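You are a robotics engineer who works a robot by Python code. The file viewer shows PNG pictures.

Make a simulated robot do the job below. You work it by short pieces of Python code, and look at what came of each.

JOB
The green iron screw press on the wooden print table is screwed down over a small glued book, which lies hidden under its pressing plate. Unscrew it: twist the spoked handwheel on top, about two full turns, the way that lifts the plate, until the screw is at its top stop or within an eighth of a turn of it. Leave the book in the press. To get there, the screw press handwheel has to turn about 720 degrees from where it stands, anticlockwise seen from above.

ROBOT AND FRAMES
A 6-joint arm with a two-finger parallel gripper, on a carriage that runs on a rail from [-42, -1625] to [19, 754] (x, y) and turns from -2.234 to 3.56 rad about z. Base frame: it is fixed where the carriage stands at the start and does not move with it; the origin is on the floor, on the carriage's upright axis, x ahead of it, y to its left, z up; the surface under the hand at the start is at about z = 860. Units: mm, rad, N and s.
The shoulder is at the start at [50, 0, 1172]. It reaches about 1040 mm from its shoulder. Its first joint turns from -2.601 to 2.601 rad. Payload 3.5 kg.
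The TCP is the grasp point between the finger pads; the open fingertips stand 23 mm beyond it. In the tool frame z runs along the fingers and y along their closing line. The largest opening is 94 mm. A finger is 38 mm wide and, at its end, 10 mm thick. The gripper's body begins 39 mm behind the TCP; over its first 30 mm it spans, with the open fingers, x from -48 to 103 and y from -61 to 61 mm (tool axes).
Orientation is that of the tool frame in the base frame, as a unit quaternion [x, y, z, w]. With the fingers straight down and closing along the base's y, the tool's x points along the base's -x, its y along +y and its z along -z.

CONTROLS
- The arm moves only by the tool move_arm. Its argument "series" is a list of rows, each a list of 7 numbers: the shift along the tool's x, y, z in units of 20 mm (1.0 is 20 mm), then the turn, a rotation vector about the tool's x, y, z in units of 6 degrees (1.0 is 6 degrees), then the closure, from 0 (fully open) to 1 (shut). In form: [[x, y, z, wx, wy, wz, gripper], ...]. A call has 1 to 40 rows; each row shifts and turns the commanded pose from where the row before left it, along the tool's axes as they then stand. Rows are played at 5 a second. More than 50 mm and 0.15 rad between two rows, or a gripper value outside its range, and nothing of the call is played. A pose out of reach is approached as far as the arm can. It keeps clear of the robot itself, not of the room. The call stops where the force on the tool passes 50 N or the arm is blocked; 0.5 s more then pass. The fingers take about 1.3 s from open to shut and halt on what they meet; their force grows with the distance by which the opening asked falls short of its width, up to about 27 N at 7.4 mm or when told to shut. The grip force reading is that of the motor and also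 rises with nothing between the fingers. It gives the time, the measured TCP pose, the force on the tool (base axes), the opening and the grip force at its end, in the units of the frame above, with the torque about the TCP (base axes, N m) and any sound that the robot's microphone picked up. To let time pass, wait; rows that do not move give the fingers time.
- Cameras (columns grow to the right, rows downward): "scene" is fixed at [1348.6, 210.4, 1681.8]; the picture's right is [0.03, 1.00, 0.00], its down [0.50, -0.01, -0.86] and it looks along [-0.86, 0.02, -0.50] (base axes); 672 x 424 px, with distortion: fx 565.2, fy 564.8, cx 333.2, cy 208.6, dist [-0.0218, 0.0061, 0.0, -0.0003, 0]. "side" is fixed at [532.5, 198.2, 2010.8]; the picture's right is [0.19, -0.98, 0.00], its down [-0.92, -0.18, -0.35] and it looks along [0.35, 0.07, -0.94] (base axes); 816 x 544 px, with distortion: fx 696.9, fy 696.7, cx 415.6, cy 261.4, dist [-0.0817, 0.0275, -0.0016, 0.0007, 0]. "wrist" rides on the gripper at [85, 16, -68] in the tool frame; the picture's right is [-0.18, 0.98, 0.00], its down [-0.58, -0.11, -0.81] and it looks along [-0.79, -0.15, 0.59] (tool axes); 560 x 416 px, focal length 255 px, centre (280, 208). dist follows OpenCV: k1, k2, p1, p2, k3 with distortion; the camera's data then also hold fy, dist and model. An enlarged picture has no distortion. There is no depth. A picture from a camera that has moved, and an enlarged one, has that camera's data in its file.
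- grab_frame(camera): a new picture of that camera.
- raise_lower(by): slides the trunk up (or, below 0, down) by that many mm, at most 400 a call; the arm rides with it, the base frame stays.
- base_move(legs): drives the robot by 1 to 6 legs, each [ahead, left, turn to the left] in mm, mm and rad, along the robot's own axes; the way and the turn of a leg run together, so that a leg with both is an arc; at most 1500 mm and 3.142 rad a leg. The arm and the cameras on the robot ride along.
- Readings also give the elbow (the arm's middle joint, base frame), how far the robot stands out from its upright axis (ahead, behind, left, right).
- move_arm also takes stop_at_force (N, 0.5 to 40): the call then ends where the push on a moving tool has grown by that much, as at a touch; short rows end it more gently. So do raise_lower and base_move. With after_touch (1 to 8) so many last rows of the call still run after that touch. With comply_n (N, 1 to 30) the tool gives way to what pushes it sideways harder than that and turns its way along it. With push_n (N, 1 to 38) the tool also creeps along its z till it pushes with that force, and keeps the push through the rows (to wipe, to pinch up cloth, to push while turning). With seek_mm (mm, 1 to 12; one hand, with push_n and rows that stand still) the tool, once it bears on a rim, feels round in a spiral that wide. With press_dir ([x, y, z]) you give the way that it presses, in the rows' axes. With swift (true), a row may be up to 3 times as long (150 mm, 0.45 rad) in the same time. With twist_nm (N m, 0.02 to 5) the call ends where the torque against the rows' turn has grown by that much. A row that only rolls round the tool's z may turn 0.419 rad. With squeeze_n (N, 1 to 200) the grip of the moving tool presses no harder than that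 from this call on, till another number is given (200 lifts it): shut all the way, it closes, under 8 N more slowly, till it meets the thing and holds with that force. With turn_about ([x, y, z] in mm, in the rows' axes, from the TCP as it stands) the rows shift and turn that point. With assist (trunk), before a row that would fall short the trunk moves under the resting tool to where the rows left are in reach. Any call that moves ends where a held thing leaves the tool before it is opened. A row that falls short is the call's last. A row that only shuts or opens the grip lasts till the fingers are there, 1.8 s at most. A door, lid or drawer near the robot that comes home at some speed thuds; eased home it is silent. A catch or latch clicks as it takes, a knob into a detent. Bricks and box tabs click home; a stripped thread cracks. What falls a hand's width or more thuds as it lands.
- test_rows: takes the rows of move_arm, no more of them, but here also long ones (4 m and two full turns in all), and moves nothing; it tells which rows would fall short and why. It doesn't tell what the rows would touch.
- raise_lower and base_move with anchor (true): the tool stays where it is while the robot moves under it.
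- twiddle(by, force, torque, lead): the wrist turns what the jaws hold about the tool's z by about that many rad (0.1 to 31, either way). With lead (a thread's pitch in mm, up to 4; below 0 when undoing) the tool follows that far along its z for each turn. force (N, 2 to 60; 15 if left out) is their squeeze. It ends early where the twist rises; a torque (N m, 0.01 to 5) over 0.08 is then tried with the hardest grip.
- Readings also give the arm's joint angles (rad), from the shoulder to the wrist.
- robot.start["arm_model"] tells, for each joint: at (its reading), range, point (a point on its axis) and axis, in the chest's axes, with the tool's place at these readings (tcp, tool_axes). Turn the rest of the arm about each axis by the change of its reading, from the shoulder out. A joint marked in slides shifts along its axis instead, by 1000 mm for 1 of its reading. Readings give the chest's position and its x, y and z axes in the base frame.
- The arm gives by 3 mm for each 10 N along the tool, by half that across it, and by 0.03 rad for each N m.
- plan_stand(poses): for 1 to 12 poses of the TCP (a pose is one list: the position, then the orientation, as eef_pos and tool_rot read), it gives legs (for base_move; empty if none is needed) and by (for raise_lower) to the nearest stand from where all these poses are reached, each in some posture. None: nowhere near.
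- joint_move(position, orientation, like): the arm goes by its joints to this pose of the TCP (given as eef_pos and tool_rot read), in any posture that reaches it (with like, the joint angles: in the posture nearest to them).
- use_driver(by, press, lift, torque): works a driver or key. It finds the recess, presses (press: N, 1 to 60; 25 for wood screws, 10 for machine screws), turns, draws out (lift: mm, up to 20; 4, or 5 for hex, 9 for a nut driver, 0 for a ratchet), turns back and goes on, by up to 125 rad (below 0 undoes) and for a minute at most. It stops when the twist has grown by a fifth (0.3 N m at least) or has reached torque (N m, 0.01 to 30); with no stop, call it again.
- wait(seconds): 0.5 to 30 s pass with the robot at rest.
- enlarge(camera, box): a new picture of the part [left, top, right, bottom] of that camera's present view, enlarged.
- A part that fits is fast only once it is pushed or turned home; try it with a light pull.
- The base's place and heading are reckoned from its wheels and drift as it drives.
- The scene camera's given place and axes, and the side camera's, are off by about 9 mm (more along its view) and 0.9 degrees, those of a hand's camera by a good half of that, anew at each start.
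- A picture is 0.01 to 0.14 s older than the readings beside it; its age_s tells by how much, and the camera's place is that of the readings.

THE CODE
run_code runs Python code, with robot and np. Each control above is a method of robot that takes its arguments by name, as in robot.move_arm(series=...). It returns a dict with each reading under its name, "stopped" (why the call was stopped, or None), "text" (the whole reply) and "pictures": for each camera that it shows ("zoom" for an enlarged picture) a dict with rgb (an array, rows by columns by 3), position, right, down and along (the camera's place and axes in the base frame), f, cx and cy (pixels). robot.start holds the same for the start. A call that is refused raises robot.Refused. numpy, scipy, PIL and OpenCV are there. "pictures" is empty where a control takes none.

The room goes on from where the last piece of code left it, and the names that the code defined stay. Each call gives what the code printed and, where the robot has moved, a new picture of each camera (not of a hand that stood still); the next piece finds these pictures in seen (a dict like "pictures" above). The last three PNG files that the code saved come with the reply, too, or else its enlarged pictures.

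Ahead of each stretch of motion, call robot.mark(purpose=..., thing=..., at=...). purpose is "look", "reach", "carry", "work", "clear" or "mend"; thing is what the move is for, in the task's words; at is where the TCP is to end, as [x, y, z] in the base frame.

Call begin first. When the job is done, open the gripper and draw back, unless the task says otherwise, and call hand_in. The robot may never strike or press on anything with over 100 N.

Request:
begin()

```text
The code runs in /workdir/runs/start0.
time: 0.0
eef_pos: [545.1, 38.0, 1001.1]
tool_rot: [0.0, 1.0, 0.0, 0.0]
force: [0.0, -0.5, -0.3]
ft_torque: [0.02, -0.02, -0.01]
grip_width: 94.1
finger_force: 0.1
joint angles: [-0.077, 0.0, 0.058, 0.038, 0.0, -1.571, 0.077]
elbow: [445.6, 31.3, 1172.7]
trunk travel left (down, up): [-697.0, 273.0]
robot x, y, heading: [-1.4, -1.3, -0.005]
stands out: [594.0, 218.0, 967.0, 1838.0]
chest position: [-0.2, 0.0, 1171.6]
chest axes: [[1.0, 0.0, 0.0], [0.0, 1.0, 0.0], [0.0, 0.0, 1.0]]
at 0 s; pictures: scene, wrist, side
```

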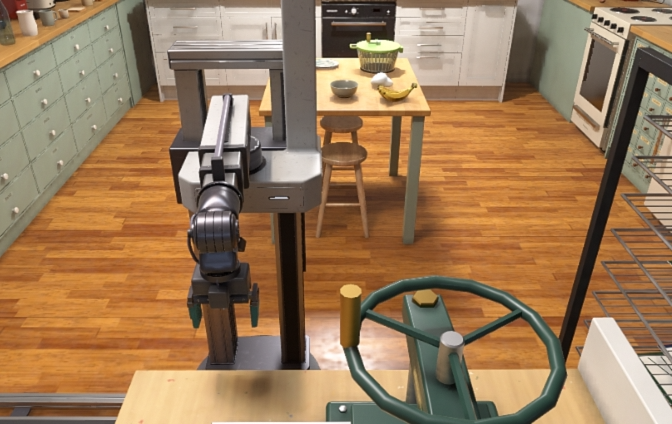

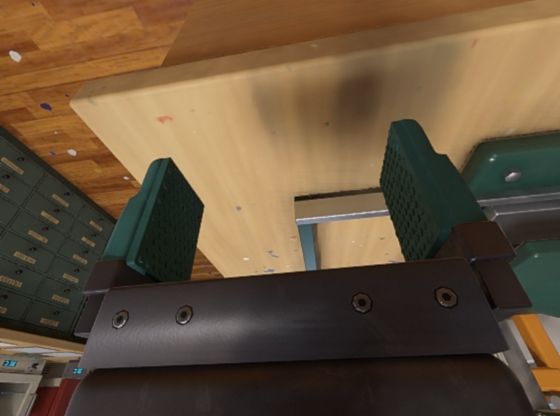

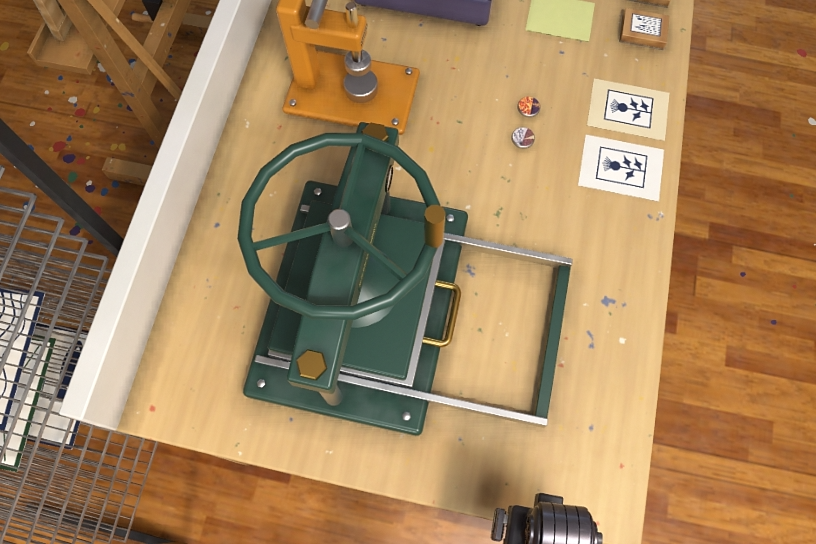

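```python
print(robot.start.keys())
print(robot.start['arm_model'])
print(robot.start['text'])
from PIL import Image
for k,p in robot.start['pictures'].items():
    print(k,{a:b for a,b in p.items() if a!='rgb'})
z1=robot.enlarge(camera='side',box=[220,100,480,340])['pictures']['zoom']
z2=robot.enlarge(camera='scene',box=[320,250,580,424])['pictures']['zoom']
for z in (z1,z2): print(z['rgb'].shape,{a:b for a,b in z.items() if a!='rgb'})
Image.fromarray(z1['rgb']).save('z1.png');Image.fromarray(z2['rgb']).save('z2.png')
```

```text
dict_keys(['stopped', 'text', 'time', 'eef_pos', 'tool_rot', 'force', 'ft_torque', 'grip_width', 'finger_force', 'joint angles', 'elbow', 'trunk travel left (down, up)', 'robot x, y, heading', 'stands out', 'chest position', 'chest axes', 'pictures', 'arm_model'])
{'at': [-0.07627, 0.0, 0.05829, 0.03875, -0.00017, -1.5708, 0.07627], 'range': [[-2.56563, 2.56563], [0.0, 0.0], [0.0, 0.24435], [0.0, 0.24435], [-2.86234, 2.86234], [-2.00713, 2.00713], [-3.00197, 3.00197]], 'point': [[50.0, 0.0, -110.0], [50.0, 0.0, 0.0], [387.3, 25.8, 0.0], [445.8, 30.3, 0.0], [445.8, 30.3, 0.0], [545.6, 37.9, 0.0], [545.6, 37.9, -65.0]], 'axis': [[0.0, 0.0, -1.0], [0.0, 0.0, 0.0], [0.9971, 0.0762, 0.0], [0.9971, 0.0762, 0.0], [0.9971, 0.0762, 0.0], [0.0762, -0.9971, 0.0001], [0.0, -0.0001, -1.0]], 'slides': [False, False, True, True, False, False, False], 'tcp': [545.6, 37.9, -172.0], 'tool_axes': [[-1.0, 0.0, 0.0], [0.0, 1.0, -0.0001], [0.0, -0.0001, -1.0]]}
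time: 0.0
eef_pos: [545.1, 38.0, 1001.1]
tool_rot: [0.0, 1.0, 0.0, 0.0]
force: [0.0, -0.5, -0.3]
ft_torque: [0.02, -0.02, -0.01]
grip_width: 94.1
finger_force: 0.1
joint angles: [-0.077, 0.0, 0.058, 0.038, 0.0, -1.571, 0.077]
elbow: [445.6, 31.3, 1172.7]
trunk travel left (down, up): [-697.0, 273.0]
robot x, y, heading: [-1.4, -1.3, -0.005]
stands out: [594.0, 218.0, 967.0, 1838.0]
chest position: [-0.2, 0.0, 1171.6]
chest axes: [[1.0, 0.0, 0.0], [0.0, 1.0, 0.0], [0.0, 0.0, 1.0]]
scene {'position': array([1348.6,  210.4, 1681.8]), 'right': array([0.0272, 0.9996, 0.    ]), 'down': array([ 0.5039, -0.0137, -0.8636]), 'along': array([-0.8633,  0.0235, -0.5041]), 'f': 565.2, 'cx': 333.2, 'cy': 208.6, 'fy': 564.8, 'dist': array([-0.0218,  0.0061,  0.    , -0.0003,  0.    ]), 'model': 'radial', 'age_s': 0.09}
wrist {'position': array([ 460.8,   53.4, 1068.8]), 'right': array([0.1846, 0.9828, 0.0011]), 'down': array([ 0.5823, -0.1102,  0.8055]), 'along': array([ 0.7917, -0.148 , -0.5926]), 'f': 255.3, 'cx': 280.0, 'cy': 208.0, 'age_s': 0.041}
side {'position': array([ 532.5,  198.2, 2010.8]), 'right': array([ 0.1914, -0.9815,  0.    ]), 'down': array([-0.9184, -0.179 , -0.3529]), 'along': array([ 0.3464,  0.0675, -0.9357]), 'f': 696.9, 'cx': 415.6, 'cy': 261.4, 'fy': 696.7, 'dist': array([-0.0817,  0.0275, -0.0016,  0.0007,  0.    ]), 'model': 'radial', 'age_s': 0.05}
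(542, 816, 3) {'position': array([ 532.5,  198.2, 2010.8]), 'right': array([ 0.1914, -0.9815,  0.    ]), 'down': array([-0.9184, -0.179 , -0.3529]), 'along': array([ 0.3464,  0.0675, -0.9357]), 'f': 1558.5, 'cx': 556.7, 'cy': 364.3, 'age_s': 0.05}
(422, 672, 3) {'position': array([1348.6,  210.4, 1681.8]), 'right': array([0.0272, 0.9996, 0.    ]), 'down': array([ 0.5039, -0.0137, -0.8636]), 'along': array([-0.8633,  0.0235, -0.5041]), 'f': 1359.0, 'cx': 52.9, 'cy': -99.7, 'age_s': 0.09}
at 0 s; pictures: z1.png, z2.png
```

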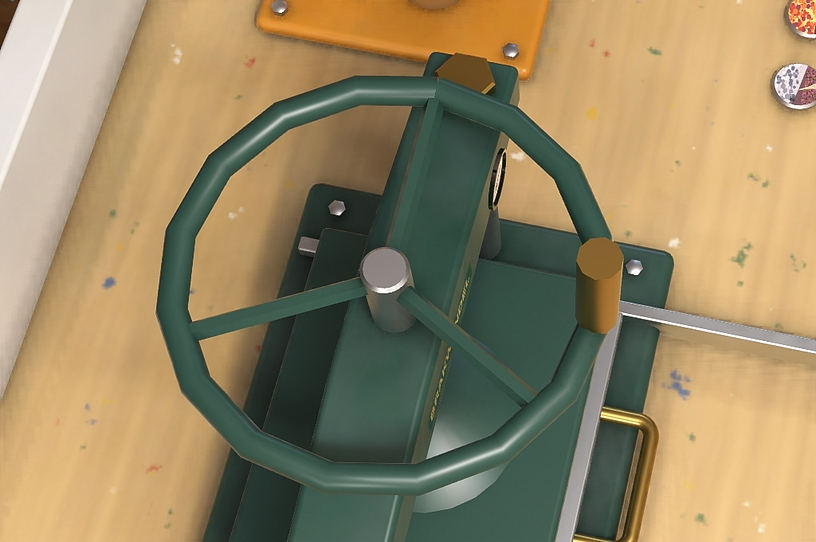

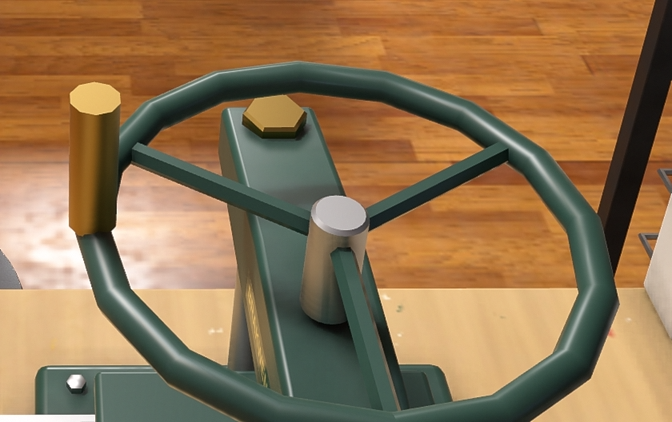

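```python
import cv2
def ray(p,uv):
    u,v=uv
    if 'dist' in p:
        K=np.array([[p['f'],0,p['cx']],[0,p.get('fy',p['f']),p['cy']],[0,0,1]])
        x,y=cv2.undistortPoints(np.array([[[u,v]]],float),K,np.array(p['dist']))[0,0]
    else:
        x=(u-p['cx'])/p['f'];y=(v-p['cy'])/p['f']
    d=np.array(p['right'])*x+np.array(p['down'])*y+np.array(p['along'])
    return np.array(p['position'],float),d/np.linalg.norm(d)
def tri(*obs):
    A=np.zeros((3,3));b=np.zeros(3);rs=[ray(*o) for o in obs]
    for o,d in rs:
        M=np.eye(3)-np.outer(d,d);A+=M;b+=M@o
    X=np.linalg.solve(A,b)
    return X,[round(float(np.linalg.norm(np.cross(X-o,d))),1) for o,d in rs]
def onz(p,uv,z):
    o,d=ray(p,uv);return o+d*(z-o[2])/d[2]
def proj(p,X):
    d=np.array(X,float)-np.array(p['position'])
    x=d@p['right']/(d@p['along']);y=d@p['down']/(d@p['along'])
    if 'dist' in p:
        k1,k2,p1,p2,k3=p['dist'];r2=x*x+y*y;s=1+k1*r2+k2*r2*r2
        x,y=x*s+2*p1*x*y+p2*(r2+2*x*x),y*s+p1*(r2+2*y*y)+2*p2*x*y
    return np.array([p['cx']+p['f']*x,p['cy']+p.get('fy',p['f'])*y])
np.set_printoptions(precision=2,suppress=True)
for n,a,b in [('hubtop',(384,268.5),(339.5,212)),('handletop',(600,257.5),(95,98)),('spokeA',(532,402),(135,151)),('spokeB',(192,331),(507,150)),('spokeC',(435,100),(391,410))]:
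    print(n,*tri((z1,a),(z2,b)))
S=robot.start['pictures']
print('nut',tri((S['side'],(311,363)),(z2,(274,110))))
print('screw',tri((S['side'],(407,416)),(z2,(76,382)),(S['wrist'],(513,175))))
print('screw',tri((S['side'],(407,416)),(z2,(76,382))))
print('screw',tri((S['side'],(407,416)),(S['wrist'],(513,175))))
print('rail corner',tri((S['side'],(546,424)),(S['wrist'],(295,201))))
print('table corner',tri((S['scene'],(135,370)),(S['wrist'],(71,100))))
z3=robot.enlarge(camera='scene',box=[150,220,310,350])['pictures']['zoom']
z4=robot.enlarge(camera='side',box=[230,300,620,544])['pictures']['zoom']
Image.fromarray(z3['rgb']).save('z3.png');Image.fromarray(z4['rgb']).save('z4.png')
for s in (-1,1):
    print(proj(z3,[545.1,38+s*52,1001.1-23]))
```

```text
hubtop [ 862.28  360.93 1221.42] [1.0, 1.0]
handletop [ 859.74  241.27 1291.61] [1.6, 1.6]
spokeA [ 804.3   266.41 1211.94] [1.6, 1.6]
spokeB [ 809.47  459.5  1212.13] [2.2, 2.2]
spokeC [ 974.32  358.22 1217.3 ] [1.9, 1.9]
nut (array([ 692.71,  364.38, 1146.55]), [0.5, 0.5])
screw (array([684.19, 244.01, 894.49]), [2.5, 1.1, 1.6])
screw (array([685.41, 243.42, 896.45]), [1.5, 1.5])
screw (array([684.28, 243.46, 894.32]), [2.0, 2.0])
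rail corner (array([719.07,  21.94, 867.47]), [2.9, 2.9])
table corner (array([ 550.24, -153.35,  856.8 ]), [0.9, 0.9])
[239.09 323.83]
[421.91 320.5 ]
at 0 s; pictures: z3.png, z4.png
```

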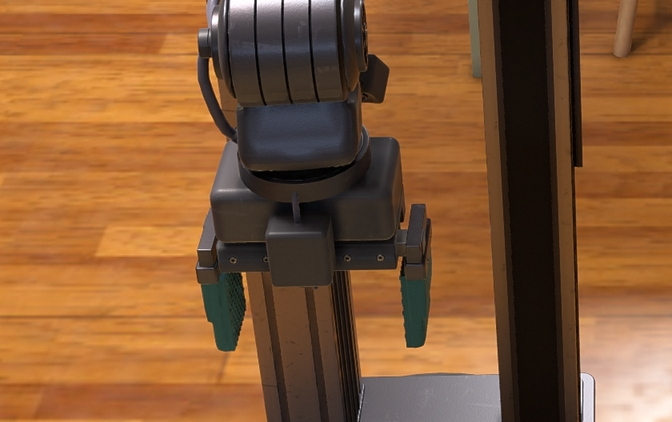

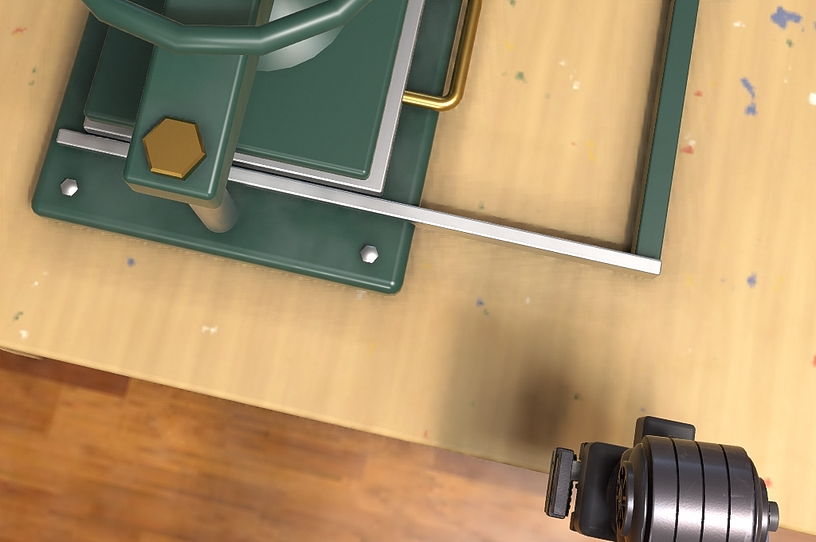

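```python
from scipy.spatial.transform import Rotation as Rot, Slerp
a=robot.enlarge(camera='scene',box=[300,278,412,356])['pictures']['zoom']
b=robot.enlarge(camera='side',box=[318,180,454,270])['pictures']['zoom']
c=robot.enlarge(camera='scene',box=[395,322,507,394])['pictures']['zoom']
ref=dict(a=a,b=b,c=c)
Image.fromarray(a['rgb']).save('a.png');Image.fromarray(b['rgb']).save('b.png');Image.fromarray(c['rgb']).save('c.png')
print(robot.test_rows(series=[[0,0,-2,0,0,0,0]]*8)['text'])
R0=Rot.from_quat([0,1,0,0])
def ori(psi,tilt): return Rot.from_euler('z',psi,degrees=True)*Rot.from_euler('y',-tilt,degrees=True)*R0
print(ori(0,35).as_matrix())
for t in (0,20,35):
    poses=[[862+120*np.cos(f),361+120*np.sin(f),1285]+list(ori(0,t).as_quat()) for f in np.radians(np.arange(0,360,45))]
    try: print(t,robot.plan_stand(poses=poses)['text'])
    except Exception as e: print(e)
```

```text
would fall short: row 1, 2, 3, 4, 5, 6, 7, 8 (row 1: the arm can't take that pose from this posture; short by 41.0 mm and 0.0 rad; no clear posture reaches the last pose from here; with assist the robot looks for a place from which the rows are in reach)
[[-0.82  0.    0.57]
 [ 0.    1.    0.  ]
 [-0.57  0.   -0.82]]
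0 legs: None
by: None
20 legs: None
by: None
35 legs: None
by: None
at 0 s; pictures: scene, wrist, side, a.png, b.png, c.png
```

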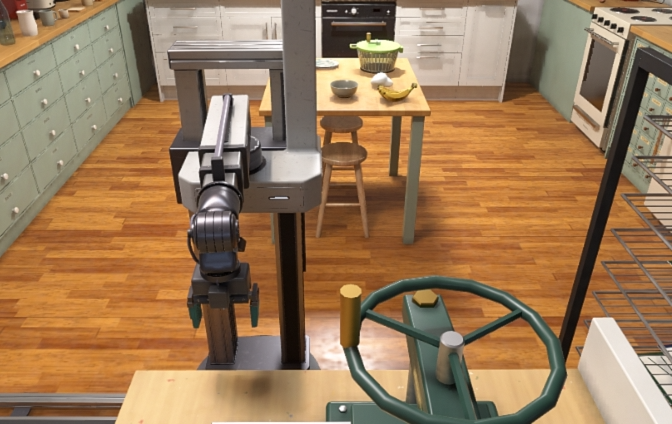

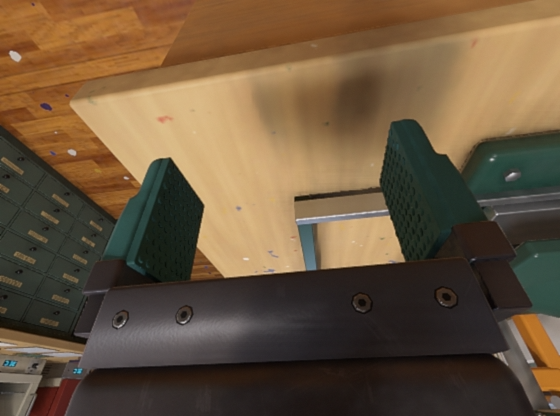

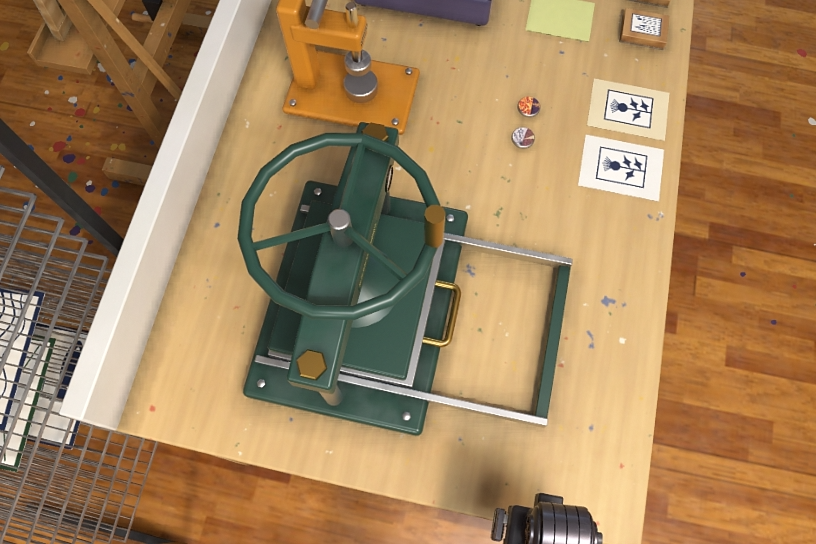

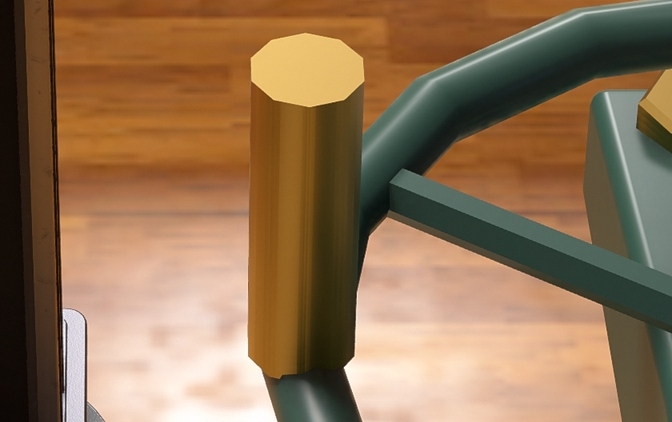

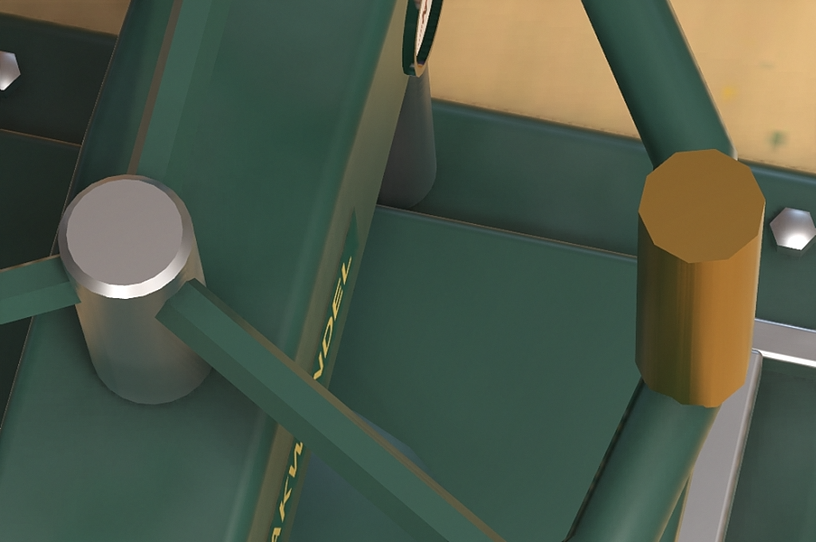

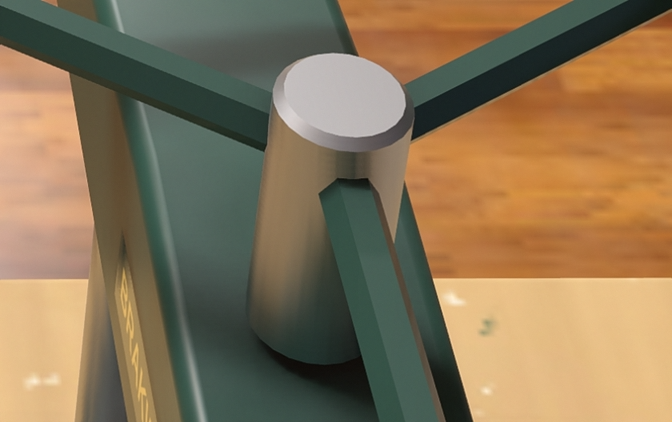

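```python
print(robot.test_rows(series=[[0,0,-0.1,0,0,0,0]]*10)['text'])
print(robot.test_rows(series=[[0,0,0.1,0,0,0,0]]*10)['text'])
print(robot.test_rows(series=[[-1,0,0,0,0,0,0]]*25)['text'])
print(robot.test_rows(series=[[0,0,0,0,-1,0,0]]*10)['text'])
try: print(robot.test_rows(series=[[0,0,0,0,-1,0,0]]*16,turn_about=[0,0,-172])['text'])
except Exception as e: print(e)
for t in (0,20,35,45,60,90):
  for P in ([860,241,1265],[982,361,1265],[982,361,1290]):
    print(t,P,robot.plan_stand(poses=[P+list(ori(0,t).as_quat())])['text'].replace('\n',' '))
```

```text
would fall short: row 2, 4, 6, 8, 10 (row 2: the arm can't take that pose from this posture; short by 4.0 mm and 0.0 rad; no clear posture reaches the last pose from here; with assist the robot looks for a place from which the rows are in reach)
would fall short: row 2, 4, 6, 8, 10 (row 2: the arm can't take that pose from this posture; short by 4.0 mm and 0.0 rad; no clear posture reaches the last pose from here; with assist the robot looks for a place from which the rows are in reach)
would fall short: row 19, 20, 21, 22, 23, 24, 25 (row 19: joint 2, 3 at its end (1 is at the shoulder); short by 4.0 mm and 0.0 rad; no clear posture reaches the last pose from here; with assist the robot looks for a place from which the rows are in reach)
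would fall short: row 2, 3, 4, 5, 6, 7, 8, 9, 10 (row 2: the arm can't take that pose from this posture; short by 2.0 mm and 0.052 rad; no clear posture reaches the last pose from here; with assist the robot looks for a place from which the rows are in reach)
would fall short: row 15, 16 (row 15: the arm can't take that pose from this posture; short by 5.0 mm and 0.017 rad; another posture of the arm reaches the last pose; with assist the robot looks for a place from which the rows are in reach)
0 [860, 241, 1265] legs: None by: None
0 [982, 361, 1265] legs: None by: None
0 [982, 361, 1290] legs: None by: None
20 [860, 241, 1265] legs: None by: None
20 [982, 361, 1265] legs: None by: None
20 [982, 361, 1290] legs: None by: None
35 [860, 241, 1265] legs: None by: None
35 [982, 361, 1265] legs: None by: None
35 [982, 361, 1290] legs: None by: None
45 [860, 241, 1265] legs: None by: None
45 [982, 361, 1265] legs: None by: None
45 [982, 361, 1290] legs: None by: None
60 [860, 241, 1265] legs: None by: None
60 [982, 361, 1265] legs: None by: None
60 [982, 361, 1290] legs: None by: None
90 [860, 241, 1265] legs: None by: None
90 [982, 361, 1265] legs: None by: None
90 [982, 361, 1290] legs: None by: None
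at 0 s; pictures: scene, wrist, side
```

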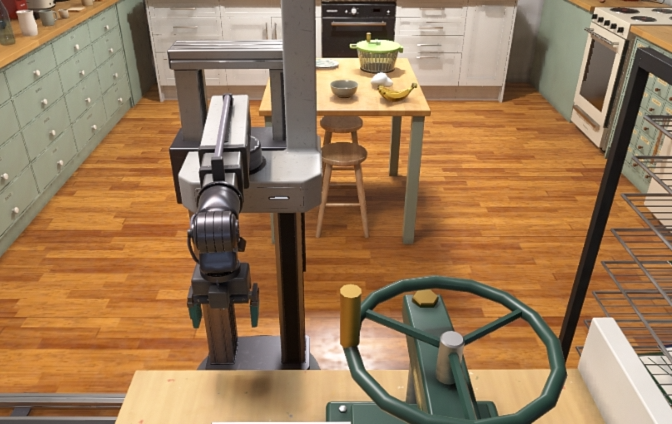

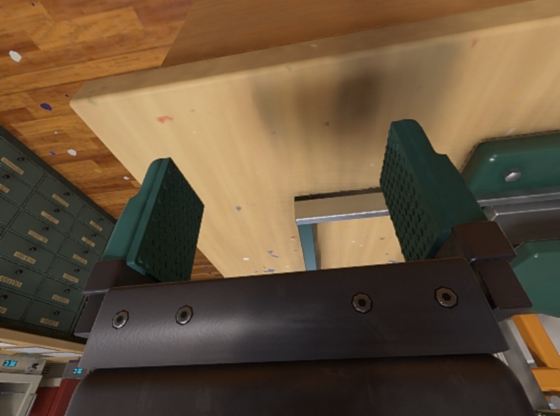

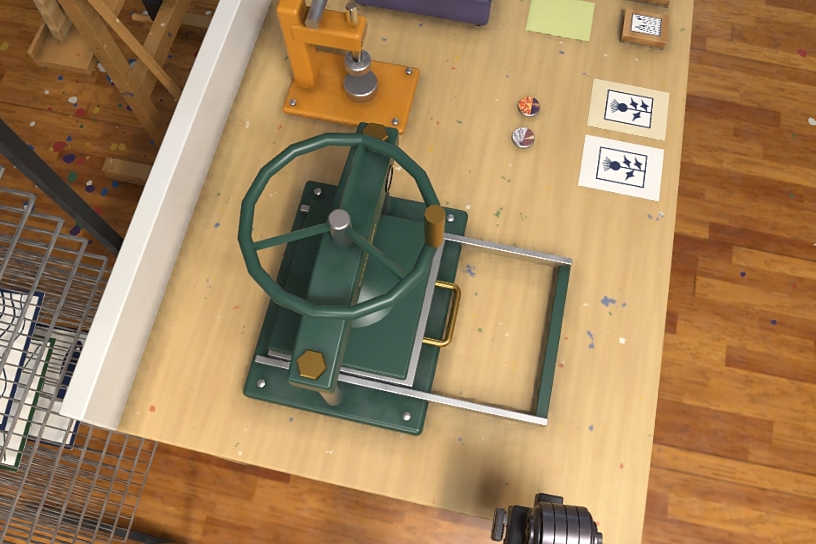

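```python
robot.mark(purpose='reach',thing='screw press handwheel (its brass handle)',at=[550,243,1249])
r=robot.raise_lower(by=248);print(r['text'])
rA=r
picA={c:robot.grab_frame(camera=c)['pictures'][c] for c in ('scene','side','wrist')}
r=robot.base_move(legs=[[5.2,205,0]]);print(r['text'])
rB=r
```

```text
time: 3.2
eef_pos: [544.8, 38.1, 1249.0]
tool_rot: [0.0, 1.0, 0.0, 0.0]
force: [0.0, 0.1, 0.3]
ft_torque: [-0.02, -0.01, 0.0]
grip_width: 94.1
finger_force: 0.1
joint angles: [-0.077, 0.0, 0.058, 0.038, 0.0, -1.571, 0.077]
elbow: [446.1, 29.4, 1419.0]
trunk travel left (down, up): [-945.0, 25.0]
robot x, y, heading: [-1.4, -1.3, -0.005]
stands out: [593.0, 218.0, 967.0, 1838.0]
chest position: [-1.4, -0.4, 1419.2]
chest axes: [[1.0, 0.0, 0.0], [0.0, 1.0, 0.0], [0.0, 0.0, 1.0]]
time: 5.5
eef_pos: [550.9, 238.0, 1247.7]
tool_rot: [0.001, 1.0, 0.0, 0.0]
force: [1.0, 0.7, 0.7]
ft_torque: [-0.01, 0.03, 0.01]
grip_width: 94.1
finger_force: 0.1
joint angles: [-0.077, 0.0, 0.058, 0.038, 0.0, -1.571, 0.077]
elbow: [450.9, 228.7, 1419.0]
trunk travel left (down, up): [-945.0, 25.0]
robot x, y, heading: [6.1, 199.7, -0.007]
stands out: [594.0, 219.0, 766.0, 2039.0]
chest position: [5.4, 201.6, 1420.3]
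chest axes: [[1.0, -0.0022, -0.0001], [0.0022, 1.0, -0.0003], [0.0001, 0.0003, 1.0]]
at 5 s; pictures: scene, wrist, side
```

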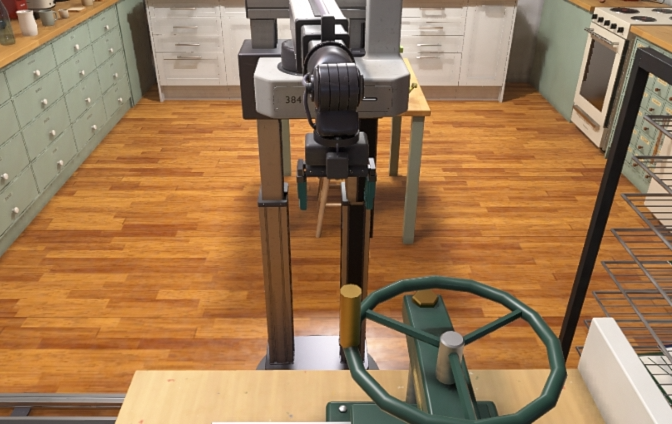

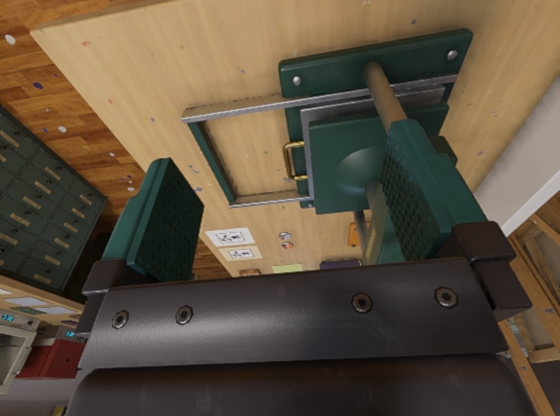

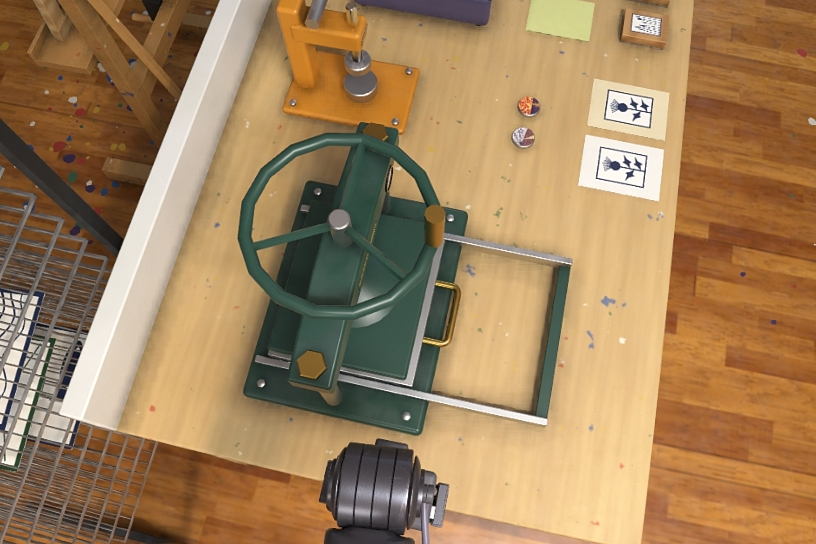

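```python
picB=dict(seen)
z5=robot.enlarge(camera='scene',box=[270,135,402,220])['pictures']['zoom']
z6=robot.enlarge(camera='wrist',box=[160,10,480,230])['pictures']['zoom']
Image.fromarray(z5['rgb']).save('z5.png');Image.fromarray(z6['rgb']).save('z6.png')
Image.fromarray(picA['wrist']['rgb']).resize((1120,832),Image.BICUBIC).save('wA.png')
for s in (-1,1):
    print(proj(z5,[550.9,238+s*52,1248-23]))
```

```text
[181.06 343.91]
[498.06 339.63]
at 5 s; pictures: z5.png, z6.png, wA.png
```

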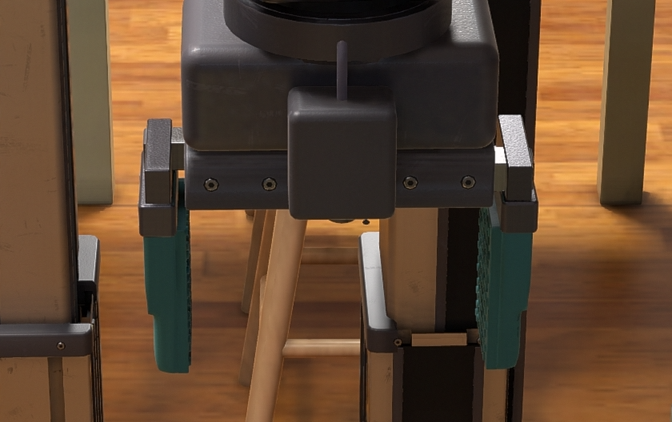

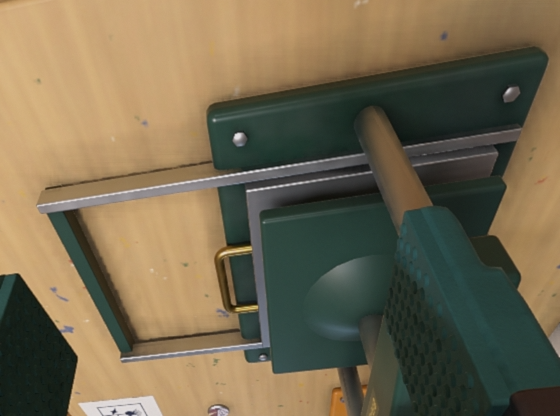

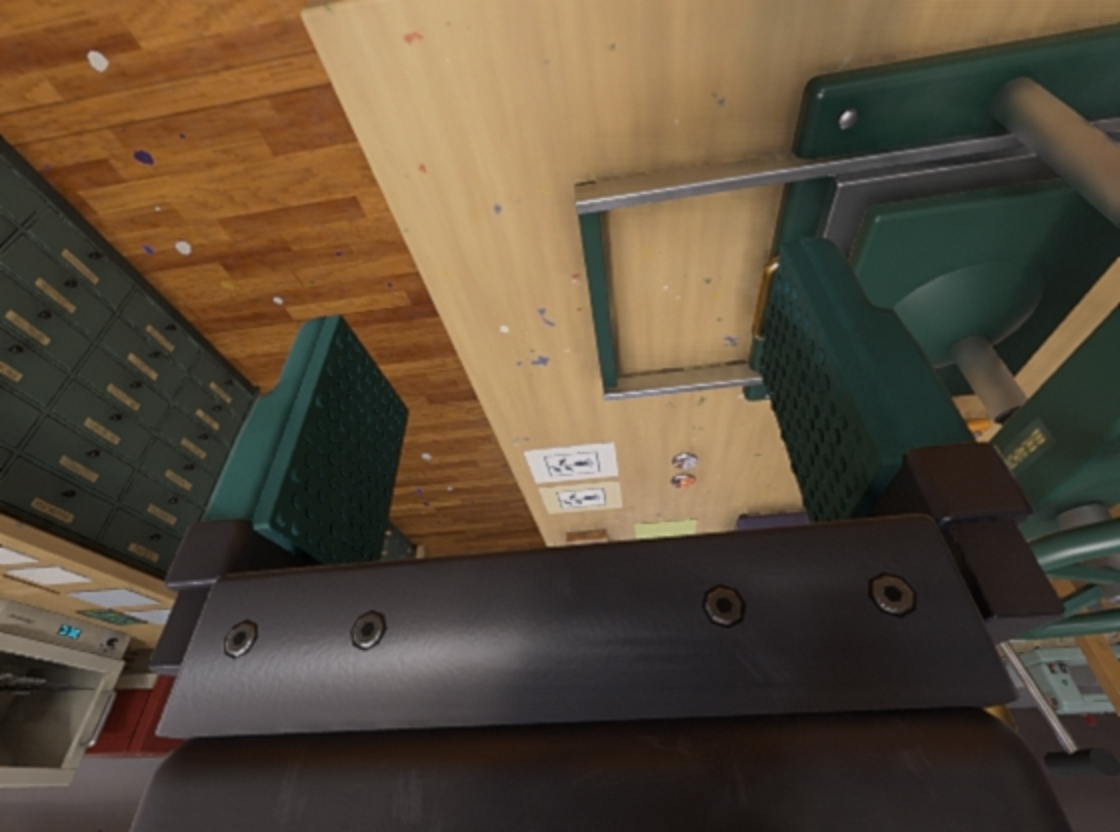

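```python
L=171.5
def rows_from(poses,p0,Rr0,g):
    rows=[];p=np.array(p0,float);R=Rr0
    for i,(q,Q) in enumerate(poses):
        d=R.inv().apply(np.array(q)-p)/20
        w=np.degrees((R.inv()*Q).as_rotvec())/6
        rows.append([float(x) for x in (*d,*w,g[i] if np.ndim(g) else g)])
        p=np.array(q,float);R=Q
    return rows
def sm(s): s=np.clip(s,0,1); return s*s*(3-2*s)
cp=np.array([550.9,238.0,1248.3]);cR=Rot.from_quat(rB['tool_rot'])
W0=cp+[0,0,L];W1=np.array([795-L*np.sin(np.radians(30)),241,W0[2]])
N=14;poses=[]
for i in range(1,N+1):
    s=i/N;Q=ori(0,30*sm(s/0.7));W=W0+(W1-W0)*sm(s)
    poses.append((W+Q.apply([0,0,L]),Q))
rows=rows_from(poses,cp,cR,0)
print(np.array(rows));t=robot.test_rows(series=rows)['text'];print(t)
if 'would fall short' not in t:
    robot.mark(purpose='reach',thing='screw press handwheel (its brass handle)',at=[float(x) for x in poses[-1][0]])
    r=robot.move_arm(series=rows);print(r['text']);cp,cR=poses[-1];print(cp,cR.as_quat())
```

```text
[[-0.25  0.   -0.   -0.   -0.15 -0.02  0.  ]
 [-0.68  0.01 -0.    0.   -0.39  0.    0.  ]
 [-1.02  0.01  0.01  0.   -0.58  0.    0.  ]
 [-1.26  0.01  0.05  0.   -0.7   0.    0.  ]
 [-1.4   0.01  0.11  0.   -0.76  0.    0.  ]
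 [-1.45  0.02  0.19  0.   -0.75  0.    0.  ]
 [-1.4   0.02  0.27  0.   -0.68  0.    0.  ]
 [-1.26  0.02  0.33  0.   -0.55  0.    0.  ]
 [-1.03  0.02  0.37  0.   -0.35  0.    0.  ]
 [-0.73  0.01  0.36  0.   -0.09  0.    0.  ]
 [-0.55  0.01  0.32  0.    0.    0.    0.  ]
 [-0.43  0.01  0.25  0.    0.    0.    0.  ]
 [-0.28  0.01  0.16  0.    0.    0.    0.  ]
 [-0.1   0.    0.06  0.    0.    0.    0.  ]]
every row is in reach
time: 8.5
eef_pos: [794.1, 242.5, 1270.9]
tool_rot: [0.001, 0.966, -0.001, 0.26]
force: [0.1, -0.5, 0.1]
ft_torque: [0.01, -0.03, 0.02]
grip_width: 94.1
finger_force: 0.2
joint angles: [-0.065, 0.0, 0.136, 0.119, -0.037, -1.049, 0.075]
elbow: [609.2, 235.1, 1420.0]
joints allow a turn about the tool's z of: [2.793, -2.967]
trunk travel left (down, up): [-945.0, 25.0]
robot x, y, heading: [6.1, 199.8, -0.007]
stands out: [817.0, 218.0, 766.0, 2039.0]
chest position: [5.2, 201.3, 1420.6]
chest axes: [[1.0, -0.0022, 0.0], [0.0022, 1.0, 0.0], [0.0, 0.0, 1.0]]
[ 795.    241.   1271.28] [0.   0.97 0.   0.26]
at 9 s; pictures: scene, wrist, side
```

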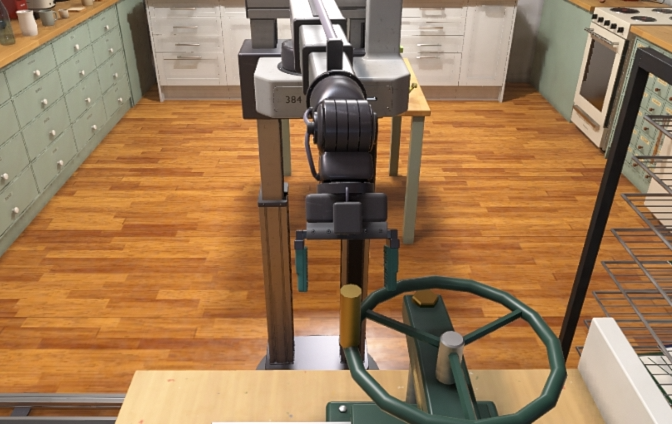

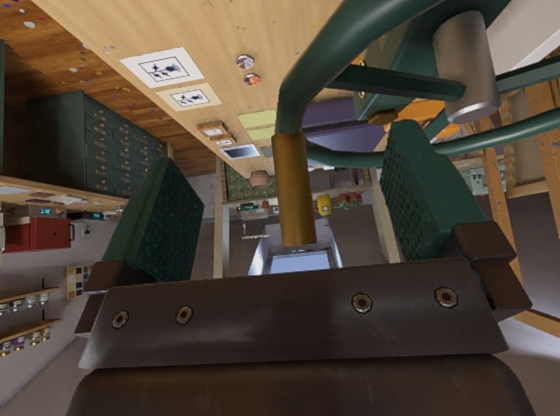

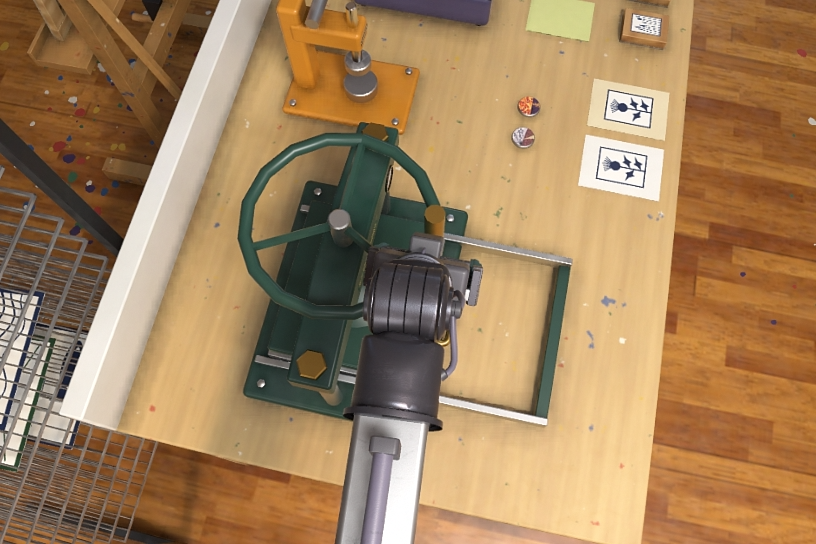

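```python
rC=r;picC=dict(seen)
w=robot.enlarge(camera='wrist',box=[200,115,400,265])['pictures']['zoom']
w2=robot.enlarge(camera='wrist',box=[360,0,560,150])['pictures']['zoom']
s7=robot.enlarge(camera='scene',box=[280,222,420,310])['pictures']['zoom']
for n,z in (('w',w),('w2',w2),('s7',s7)): Image.fromarray(z['rgb']).save(n+'.png')
P=np.array(rC['eef_pos']);Q=Rot.from_quat(rC['tool_rot'])
for s in (-1,1):
    for x in (-19,19):
        X=P+Q.apply([x,s*47,23]);print(s,x,proj(s7,X),proj(picC['wrist'],X))
print('handle top',proj(w,[859.7,241.3,1291.6]),'base',proj(w,[859.7,241.3,1221.6]),'hub',proj(w2,[862.3,360.9,1221.4]))
print(tri((ref['a'],(307.5,69.5)),(ref['b'],(702,206))),tri((ref['c'],(345,95)),(ref['b'],(124.5,231))))
```

```text
-1 -19 [136.34 335.89] [203.27 196.04]
-1 19 [139.52 313.97] [167.54 143.54]
1 -19 [517.03 330.37] [375.68 174.77]
1 19 [499.74 308.81] [386.62 108.66]
handle top [268.12 351.67] base [241.03  73.87] hub [311.37 320.14]
(array([ 859.41,  241.26, 1291.14]), [1.7, 1.7]) (array([ 862.83,  361.18, 1221.29]), [1.3, 1.3])
at 9 s; pictures: w.png, w2.png, s7.png
```

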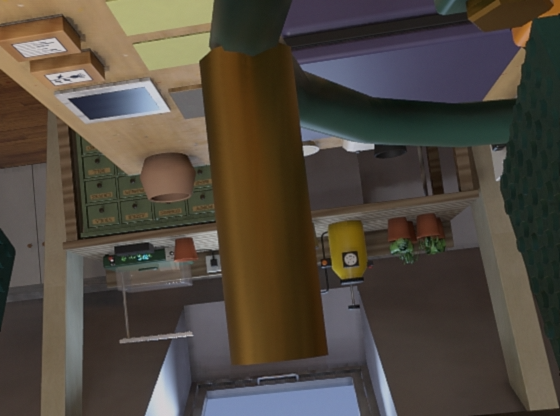

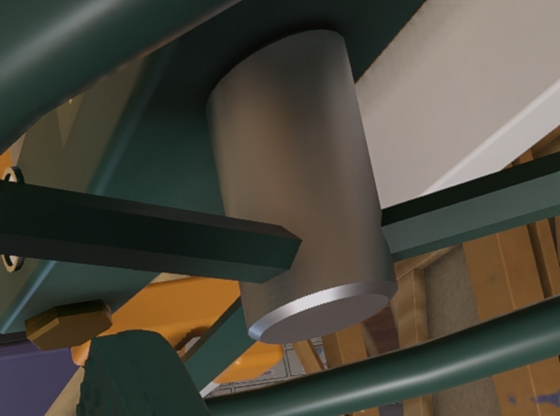

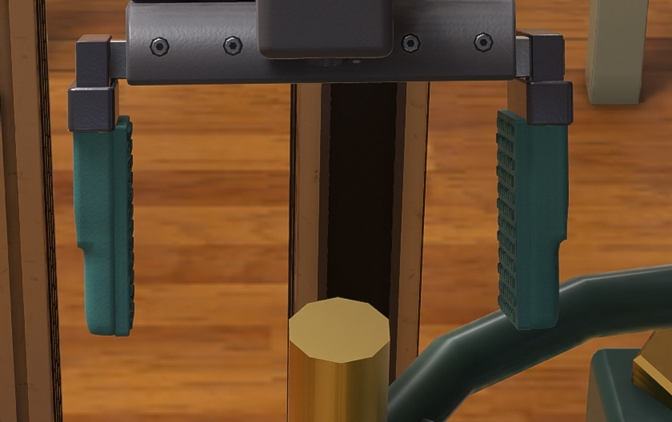

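```python
from scipy.optimize import least_squares
def corr(p,c):
    M=np.array([p['right'],p['down'],p['along']]).T
    M2=M@Rot.from_rotvec(c[3:]).as_matrix()
    q=dict(p);q['position']=np.array(p['position'])+M@c[:3];q['right'],q['down'],q['along']=M2.T
    return q
SC,SI,WR=0,1,2
obs={'hub':[(SI,ref['b'],(124.5,231)),(SC,ref['c'],(345,95)),(WR,w2,(324,318))],
'handle':[(SI,ref['b'],(702,206)),(SC,ref['a'],(307.5,69.5)),(WR,w,(279.5,357.5))],
's1':[(SI,z4,(369.5,254)),(SC,z2,(76,382)),(WR,S['wrist'],(513,175)),(WR,z6,(240,139)),(WR,picA['wrist'],(424,59.5))],
's2':[(SI,z4,(69,187)),(WR,z6,(512,94))],
'rail':[(SI,z4,(660,274)),(WR,z6,(37,207)),(WR,picA['wrist'],(288,102)),(WR,S['wrist'],(295,218))],
'b1':[(SI,S['side'],(524,138)),(WR,picC['wrist'],(246,62)),(WR,picA['wrist'],(342,230.5))],
'b2':[(SI,S['side'],(528.5,106)),(WR,picC['wrist'],(252,80)),(WR,picA['wrist'],(341.5,240.5))],
'corner':[(SC,S['scene'],(135,370)),(WR,S['wrist'],(71,100)),(WR,picA['wrist'],(151,7)),(WR,picB['wrist'],(30,32))],
'nut':[(SI,z4,(174,147)),(SC,z2,(274,110))]}
names=list(obs)
X0=np.concatenate([tri(*[(p,uv) for _,p,uv in obs[n]])[0] for n in names])
def T(rr,x): return np.array(rr['eef_pos'])+Rot.from_quat(rr['tool_rot']).apply(x)
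def res(v):
    C=v[:18].reshape(3,6);g=v[18:23];X=v[23:].reshape(-1,3);o=[]
    for k,s in ((0,1),(1,1),(2,.6)): o+=list(C[k,:3]/(6*s))+list(C[k,3:]/(0.01*s))
    def add(k,p,uv,P,mm):
        d=np.linalg.norm(P-p['position']);sig=np.hypot(1.0,mm*p['f']/d)
        o.extend((proj(corr(p,C[k]),P)-uv)/sig)
    for n,P in zip(names,X):
        for k,p,uv in obs[n]: add(k,p,np.array(uv),P,1.0 if k==WR else .2)
    a,xs,y1,y2,zs=g;o.append((a-18)/1.5)
    pw=picC['wrist']
    for k,p,rr,x,uv in [(WR,pw,rC,(-a,-47,23),(204,205)),(WR,pw,rC,(-a,47,23),(379,183)),(WR,pw,rC,(a,-47,23),(170,157)),(WR,pw,rC,(a,47,23),(392,122)),
        (SC,s7,rC,(-a,-47,23),(132,336)),(SC,s7,rC,(-a,47,23),(517,330)),(SC,z5,rB,(-a,-47,23),(190,373)),(SC,z5,rB,(-a,47,23),(484,369)),
        (SC,z3,robot.start,(-a,-47,23),(236,351)),(SC,z3,robot.start,(-a,47,23),(406,347)),
        (WR,pw,rC,(xs,-y2,zs),(120.5,319)),(WR,pw,rC,(xs,-y1,zs),(184.5,314.5)),(WR,pw,rC,(xs,y1,zs),(362,302.5)),(WR,pw,rC,(xs,y2,zs),(446,297)),
        (SC,s7,rC,(-xs,-y2,zs),(159,46.5)),(SC,s7,rC,(-xs,-y1,zs),(233,45.5)),(SC,s7,rC,(-xs,y1,zs),(410.5,43)),(SC,s7,rC,(-xs,y2,zs),(483.5,42)),
        (SC,z5,rB,(-xs,-y2,zs),(211.5,184.5)),(SC,z5,rB,(-xs,y2,zs),(468,182))]:
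        add(k,p,np.array(uv),T(rr,x),1.0)
    return np.array(o)
v0=np.concatenate([np.zeros(18),[18,20,23,42,-45],X0])
f=least_squares(res,v0,x_scale='jac',loss='soft_l1')
CC=f.x[:18].reshape(3,6);print(CC[:,:3],np.degrees(CC[:,3:]),f.x[18:23])
sd=np.sqrt(np.diag(np.linalg.inv(f.jac.T@f.jac)))[23:].reshape(-1,3)
PT=dict(zip(names,f.x[23:].reshape(-1,3)))
for n,s in zip(names,sd): print(n,PT[n],s)
print(np.sqrt(np.mean(f.fun**2)),np.abs(f.fun).max())
d=PT['handle']-PT['hub'];print(np.hypot(*d[:2]),np.degrees(np.arctan2(d[1],d[0])))
pa=corr(ref['a'],CC[SC]);print('dia',np.linalg.norm(onz(pa,(305,33),PT['handle'][2])-onz(pa,(310,107),PT['handle'][2])))
```

```text
[[-1.96  3.    3.32]
 [-3.04 -0.95  1.5 ]
 [-3.12 -4.34 -0.64]] [[ 0.21  0.22  0.01]
 [-0.32 -0.09  0.01]
 [ 0.22  0.64  0.44]] [ 18.58  25.35  21.6   39.41 -48.01]
hub [ 858.91  363.61 1217.96] [1.05 0.65 0.78]
handle [ 855.94  243.41 1288.18] [1.06 0.51 0.76]
s1 [679.35 246.75 892.23] [1.29 0.98 1.38]
s2 [685.52 488.94 888.96] [2.12 2.21 4.97]
rail [707.22  25.7  895.83] [1.83 1.28 2.41]
b1 [1234.57  132.03  860.77] [6.08 2.61 6.3 ]
b2 [1305.75  131.36  861.02] [6.8  2.99 6.63]
corner [ 546.17 -149.58  854.63] [1.62 2.11 2.67]
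nut [ 687.24  366.92 1142.85] [1.2  0.8  1.24]
0.4726548918530416 1.875423961076563
120.23457475840564 -91.4163341656525
dia 24.0530063805067
at 9 s; pictures: none, as the robot has not moved
```

```python
cp=np.array([794.5,242.0,1271.1]);cR=ori(0,30)
G=np.array([856,243.5,1271.1])
N=6;poses=[(cp+(G-cp)*sm(i/N),cR) for i in range(1,N+1)]+[(G,cR)]
rows=rows_from(poses,cp,cR,[0.1,0.2,0.3,0.4,0.5,0.55,1])
robot.mark(purpose='reach',thing='screw press handwheel (its brass handle)',at=[float(x) for x in G])
r=robot.move_arm(series=rows,squeeze_n=15);print(r['text']);cp=G;rG=r
g0=robot.enlarge(camera='scene',box=[300,245,412,325])['pictures']['zoom']
Image.fromarray(g0['rgb']).save('g0.png')
```

```text
time: 12.1
eef_pos: [856.2, 241.5, 1270.4]
tool_rot: [0.002, 0.966, -0.001, 0.257]
force: [0.3, 1.1, 0.9]
ft_torque: [0.06, 0.05, 0.1]
grip_width: 23.9
finger_force: 13.3
joint angles: [-0.059, 0.0, 0.168, 0.15, -0.035, -1.052, 0.07]
elbow: [671.1, 237.7, 1422.0]
joints allow a turn about the tool's z of: [2.793, -2.967]
trunk travel left (down, up): [-945.0, 25.0]
robot x, y, heading: [6.1, 199.9, -0.007]
stands out: [879.0, 219.0, 766.0, 2039.0]
chest position: [5.2, 201.6, 1420.5]
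chest axes: [[1.0, -0.0022, 0.0], [0.0022, 1.0, -0.0002], [0.0, 0.0002, 1.0]]
at 12 s; pictures: scene, wrist, side, g0.png
```

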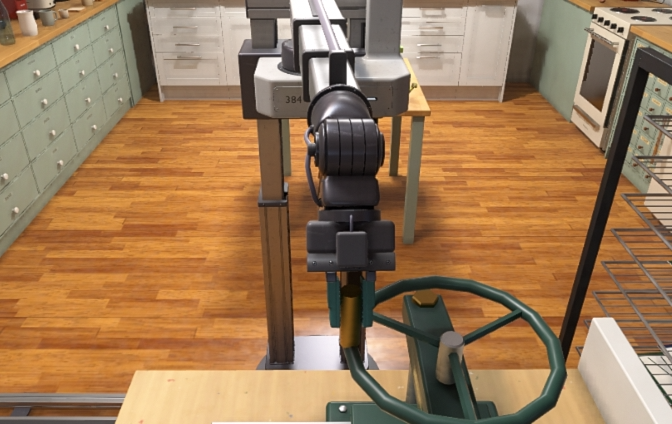

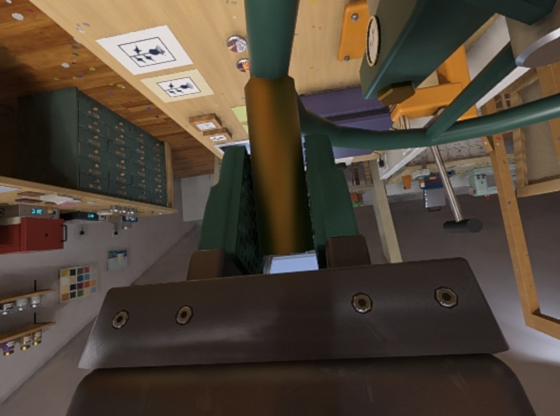

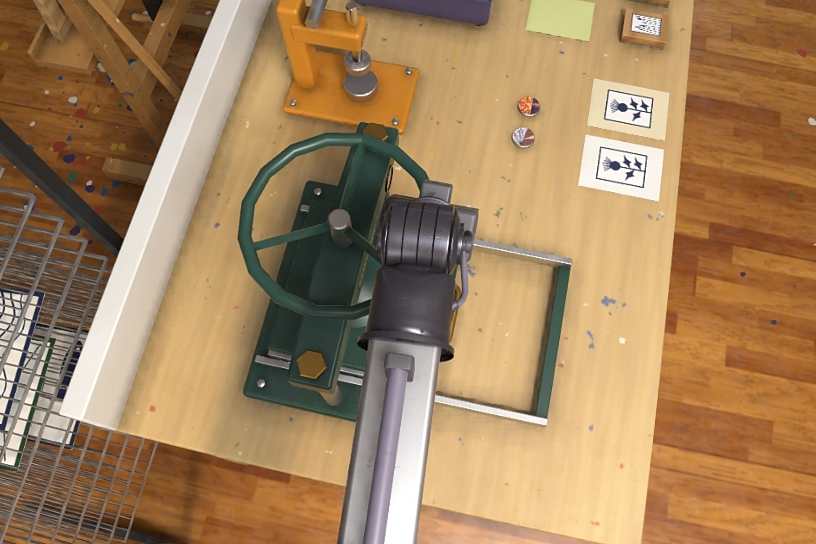

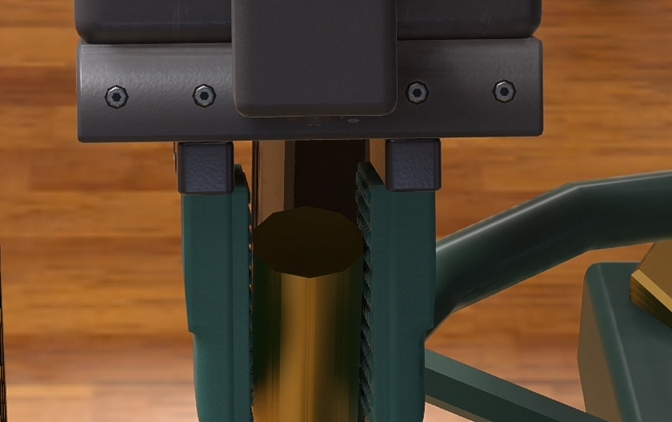

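```python
RAD=120.0;phi0=-91.4
Cn=G[:2]-RAD*np.array([np.cos(np.radians(phi0)),np.sin(np.radians(phi0))])
def onc(th,z,dx=0):
    f=np.radians(phi0+th);return np.array([Cn[0]+RAD*np.cos(f)+dx,Cn[1]+RAD*np.sin(f),z])
def rep(r,th):
    f=np.radians(phi0+th);F=np.array(r['force'])
    print('th',th,'stop',r['stopped'],'pos',r['eef_pos'],'cmd',cp,'F',F,'rad %.1f tan %.1f'%(F[0]*np.cos(f)+F[1]*np.sin(f),-F[0]*np.sin(f)+F[1]*np.cos(f)),'T',r['ft_torque'],'w',r['grip_width'],r['finger_force'],'chest',r['chest position'][2])
poses=[(onc(t,G[2]),cR) for t in np.arange(2,18.1,2)]
robot.mark(purpose='work',thing='screw press handwheel',at=[float(x) for x in poses[-1][0]])
r=robot.move_arm(series=rows_from(poses,cp,cR,1),stop_at_force=30);cp=poses[-1][0];th=18
print(r['text']);rep(r,th)
g1=robot.enlarge(camera='scene',box=[300,265,412,345])['pictures']['zoom']
Image.fromarray((255*(g1['rgb']/255.)**0.6).astype('uint8')).save('g1.png')
```

```text
time: 14.4
eef_pos: [892.3, 246.7, 1270.5]
tool_rot: [-0.001, 0.967, 0.0, 0.256]
force: [-3.2, -2.0, 0.3]
ft_torque: [0.04, 0.05, 0.13]
grip_width: 24.1
finger_force: 13.5
joint angles: [-0.063, 0.0, 0.185, 0.168, -0.033, -1.052, 0.068]
elbow: [706.7, 240.0, 1422.4]
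joints allow a turn about the tool's z of: [2.793, -2.967]
trunk travel left (down, up): [-945.0, 25.0]
robot x, y, heading: [6.1, 199.8, -0.007]
stands out: [915.0, 219.0, 766.0, 2039.0]
chest position: [5.2, 201.1, 1420.6]
chest axes: [[1.0, -0.0023, 0.0], [0.0023, 1.0, 0.0001], [0.0, -0.0001, 1.0]]
th 18 stop None pos [892.3, 246.7, 1270.5] cmd [ 893.21  248.47 1271.1 ] F [-3.2 -2.   0.3] rad 1.0 tan -3.6 T [0.04, 0.05, 0.13] w 24.1 13.5 chest 1420.6
at 14 s; pictures: scene, wrist, side, g1.png
```

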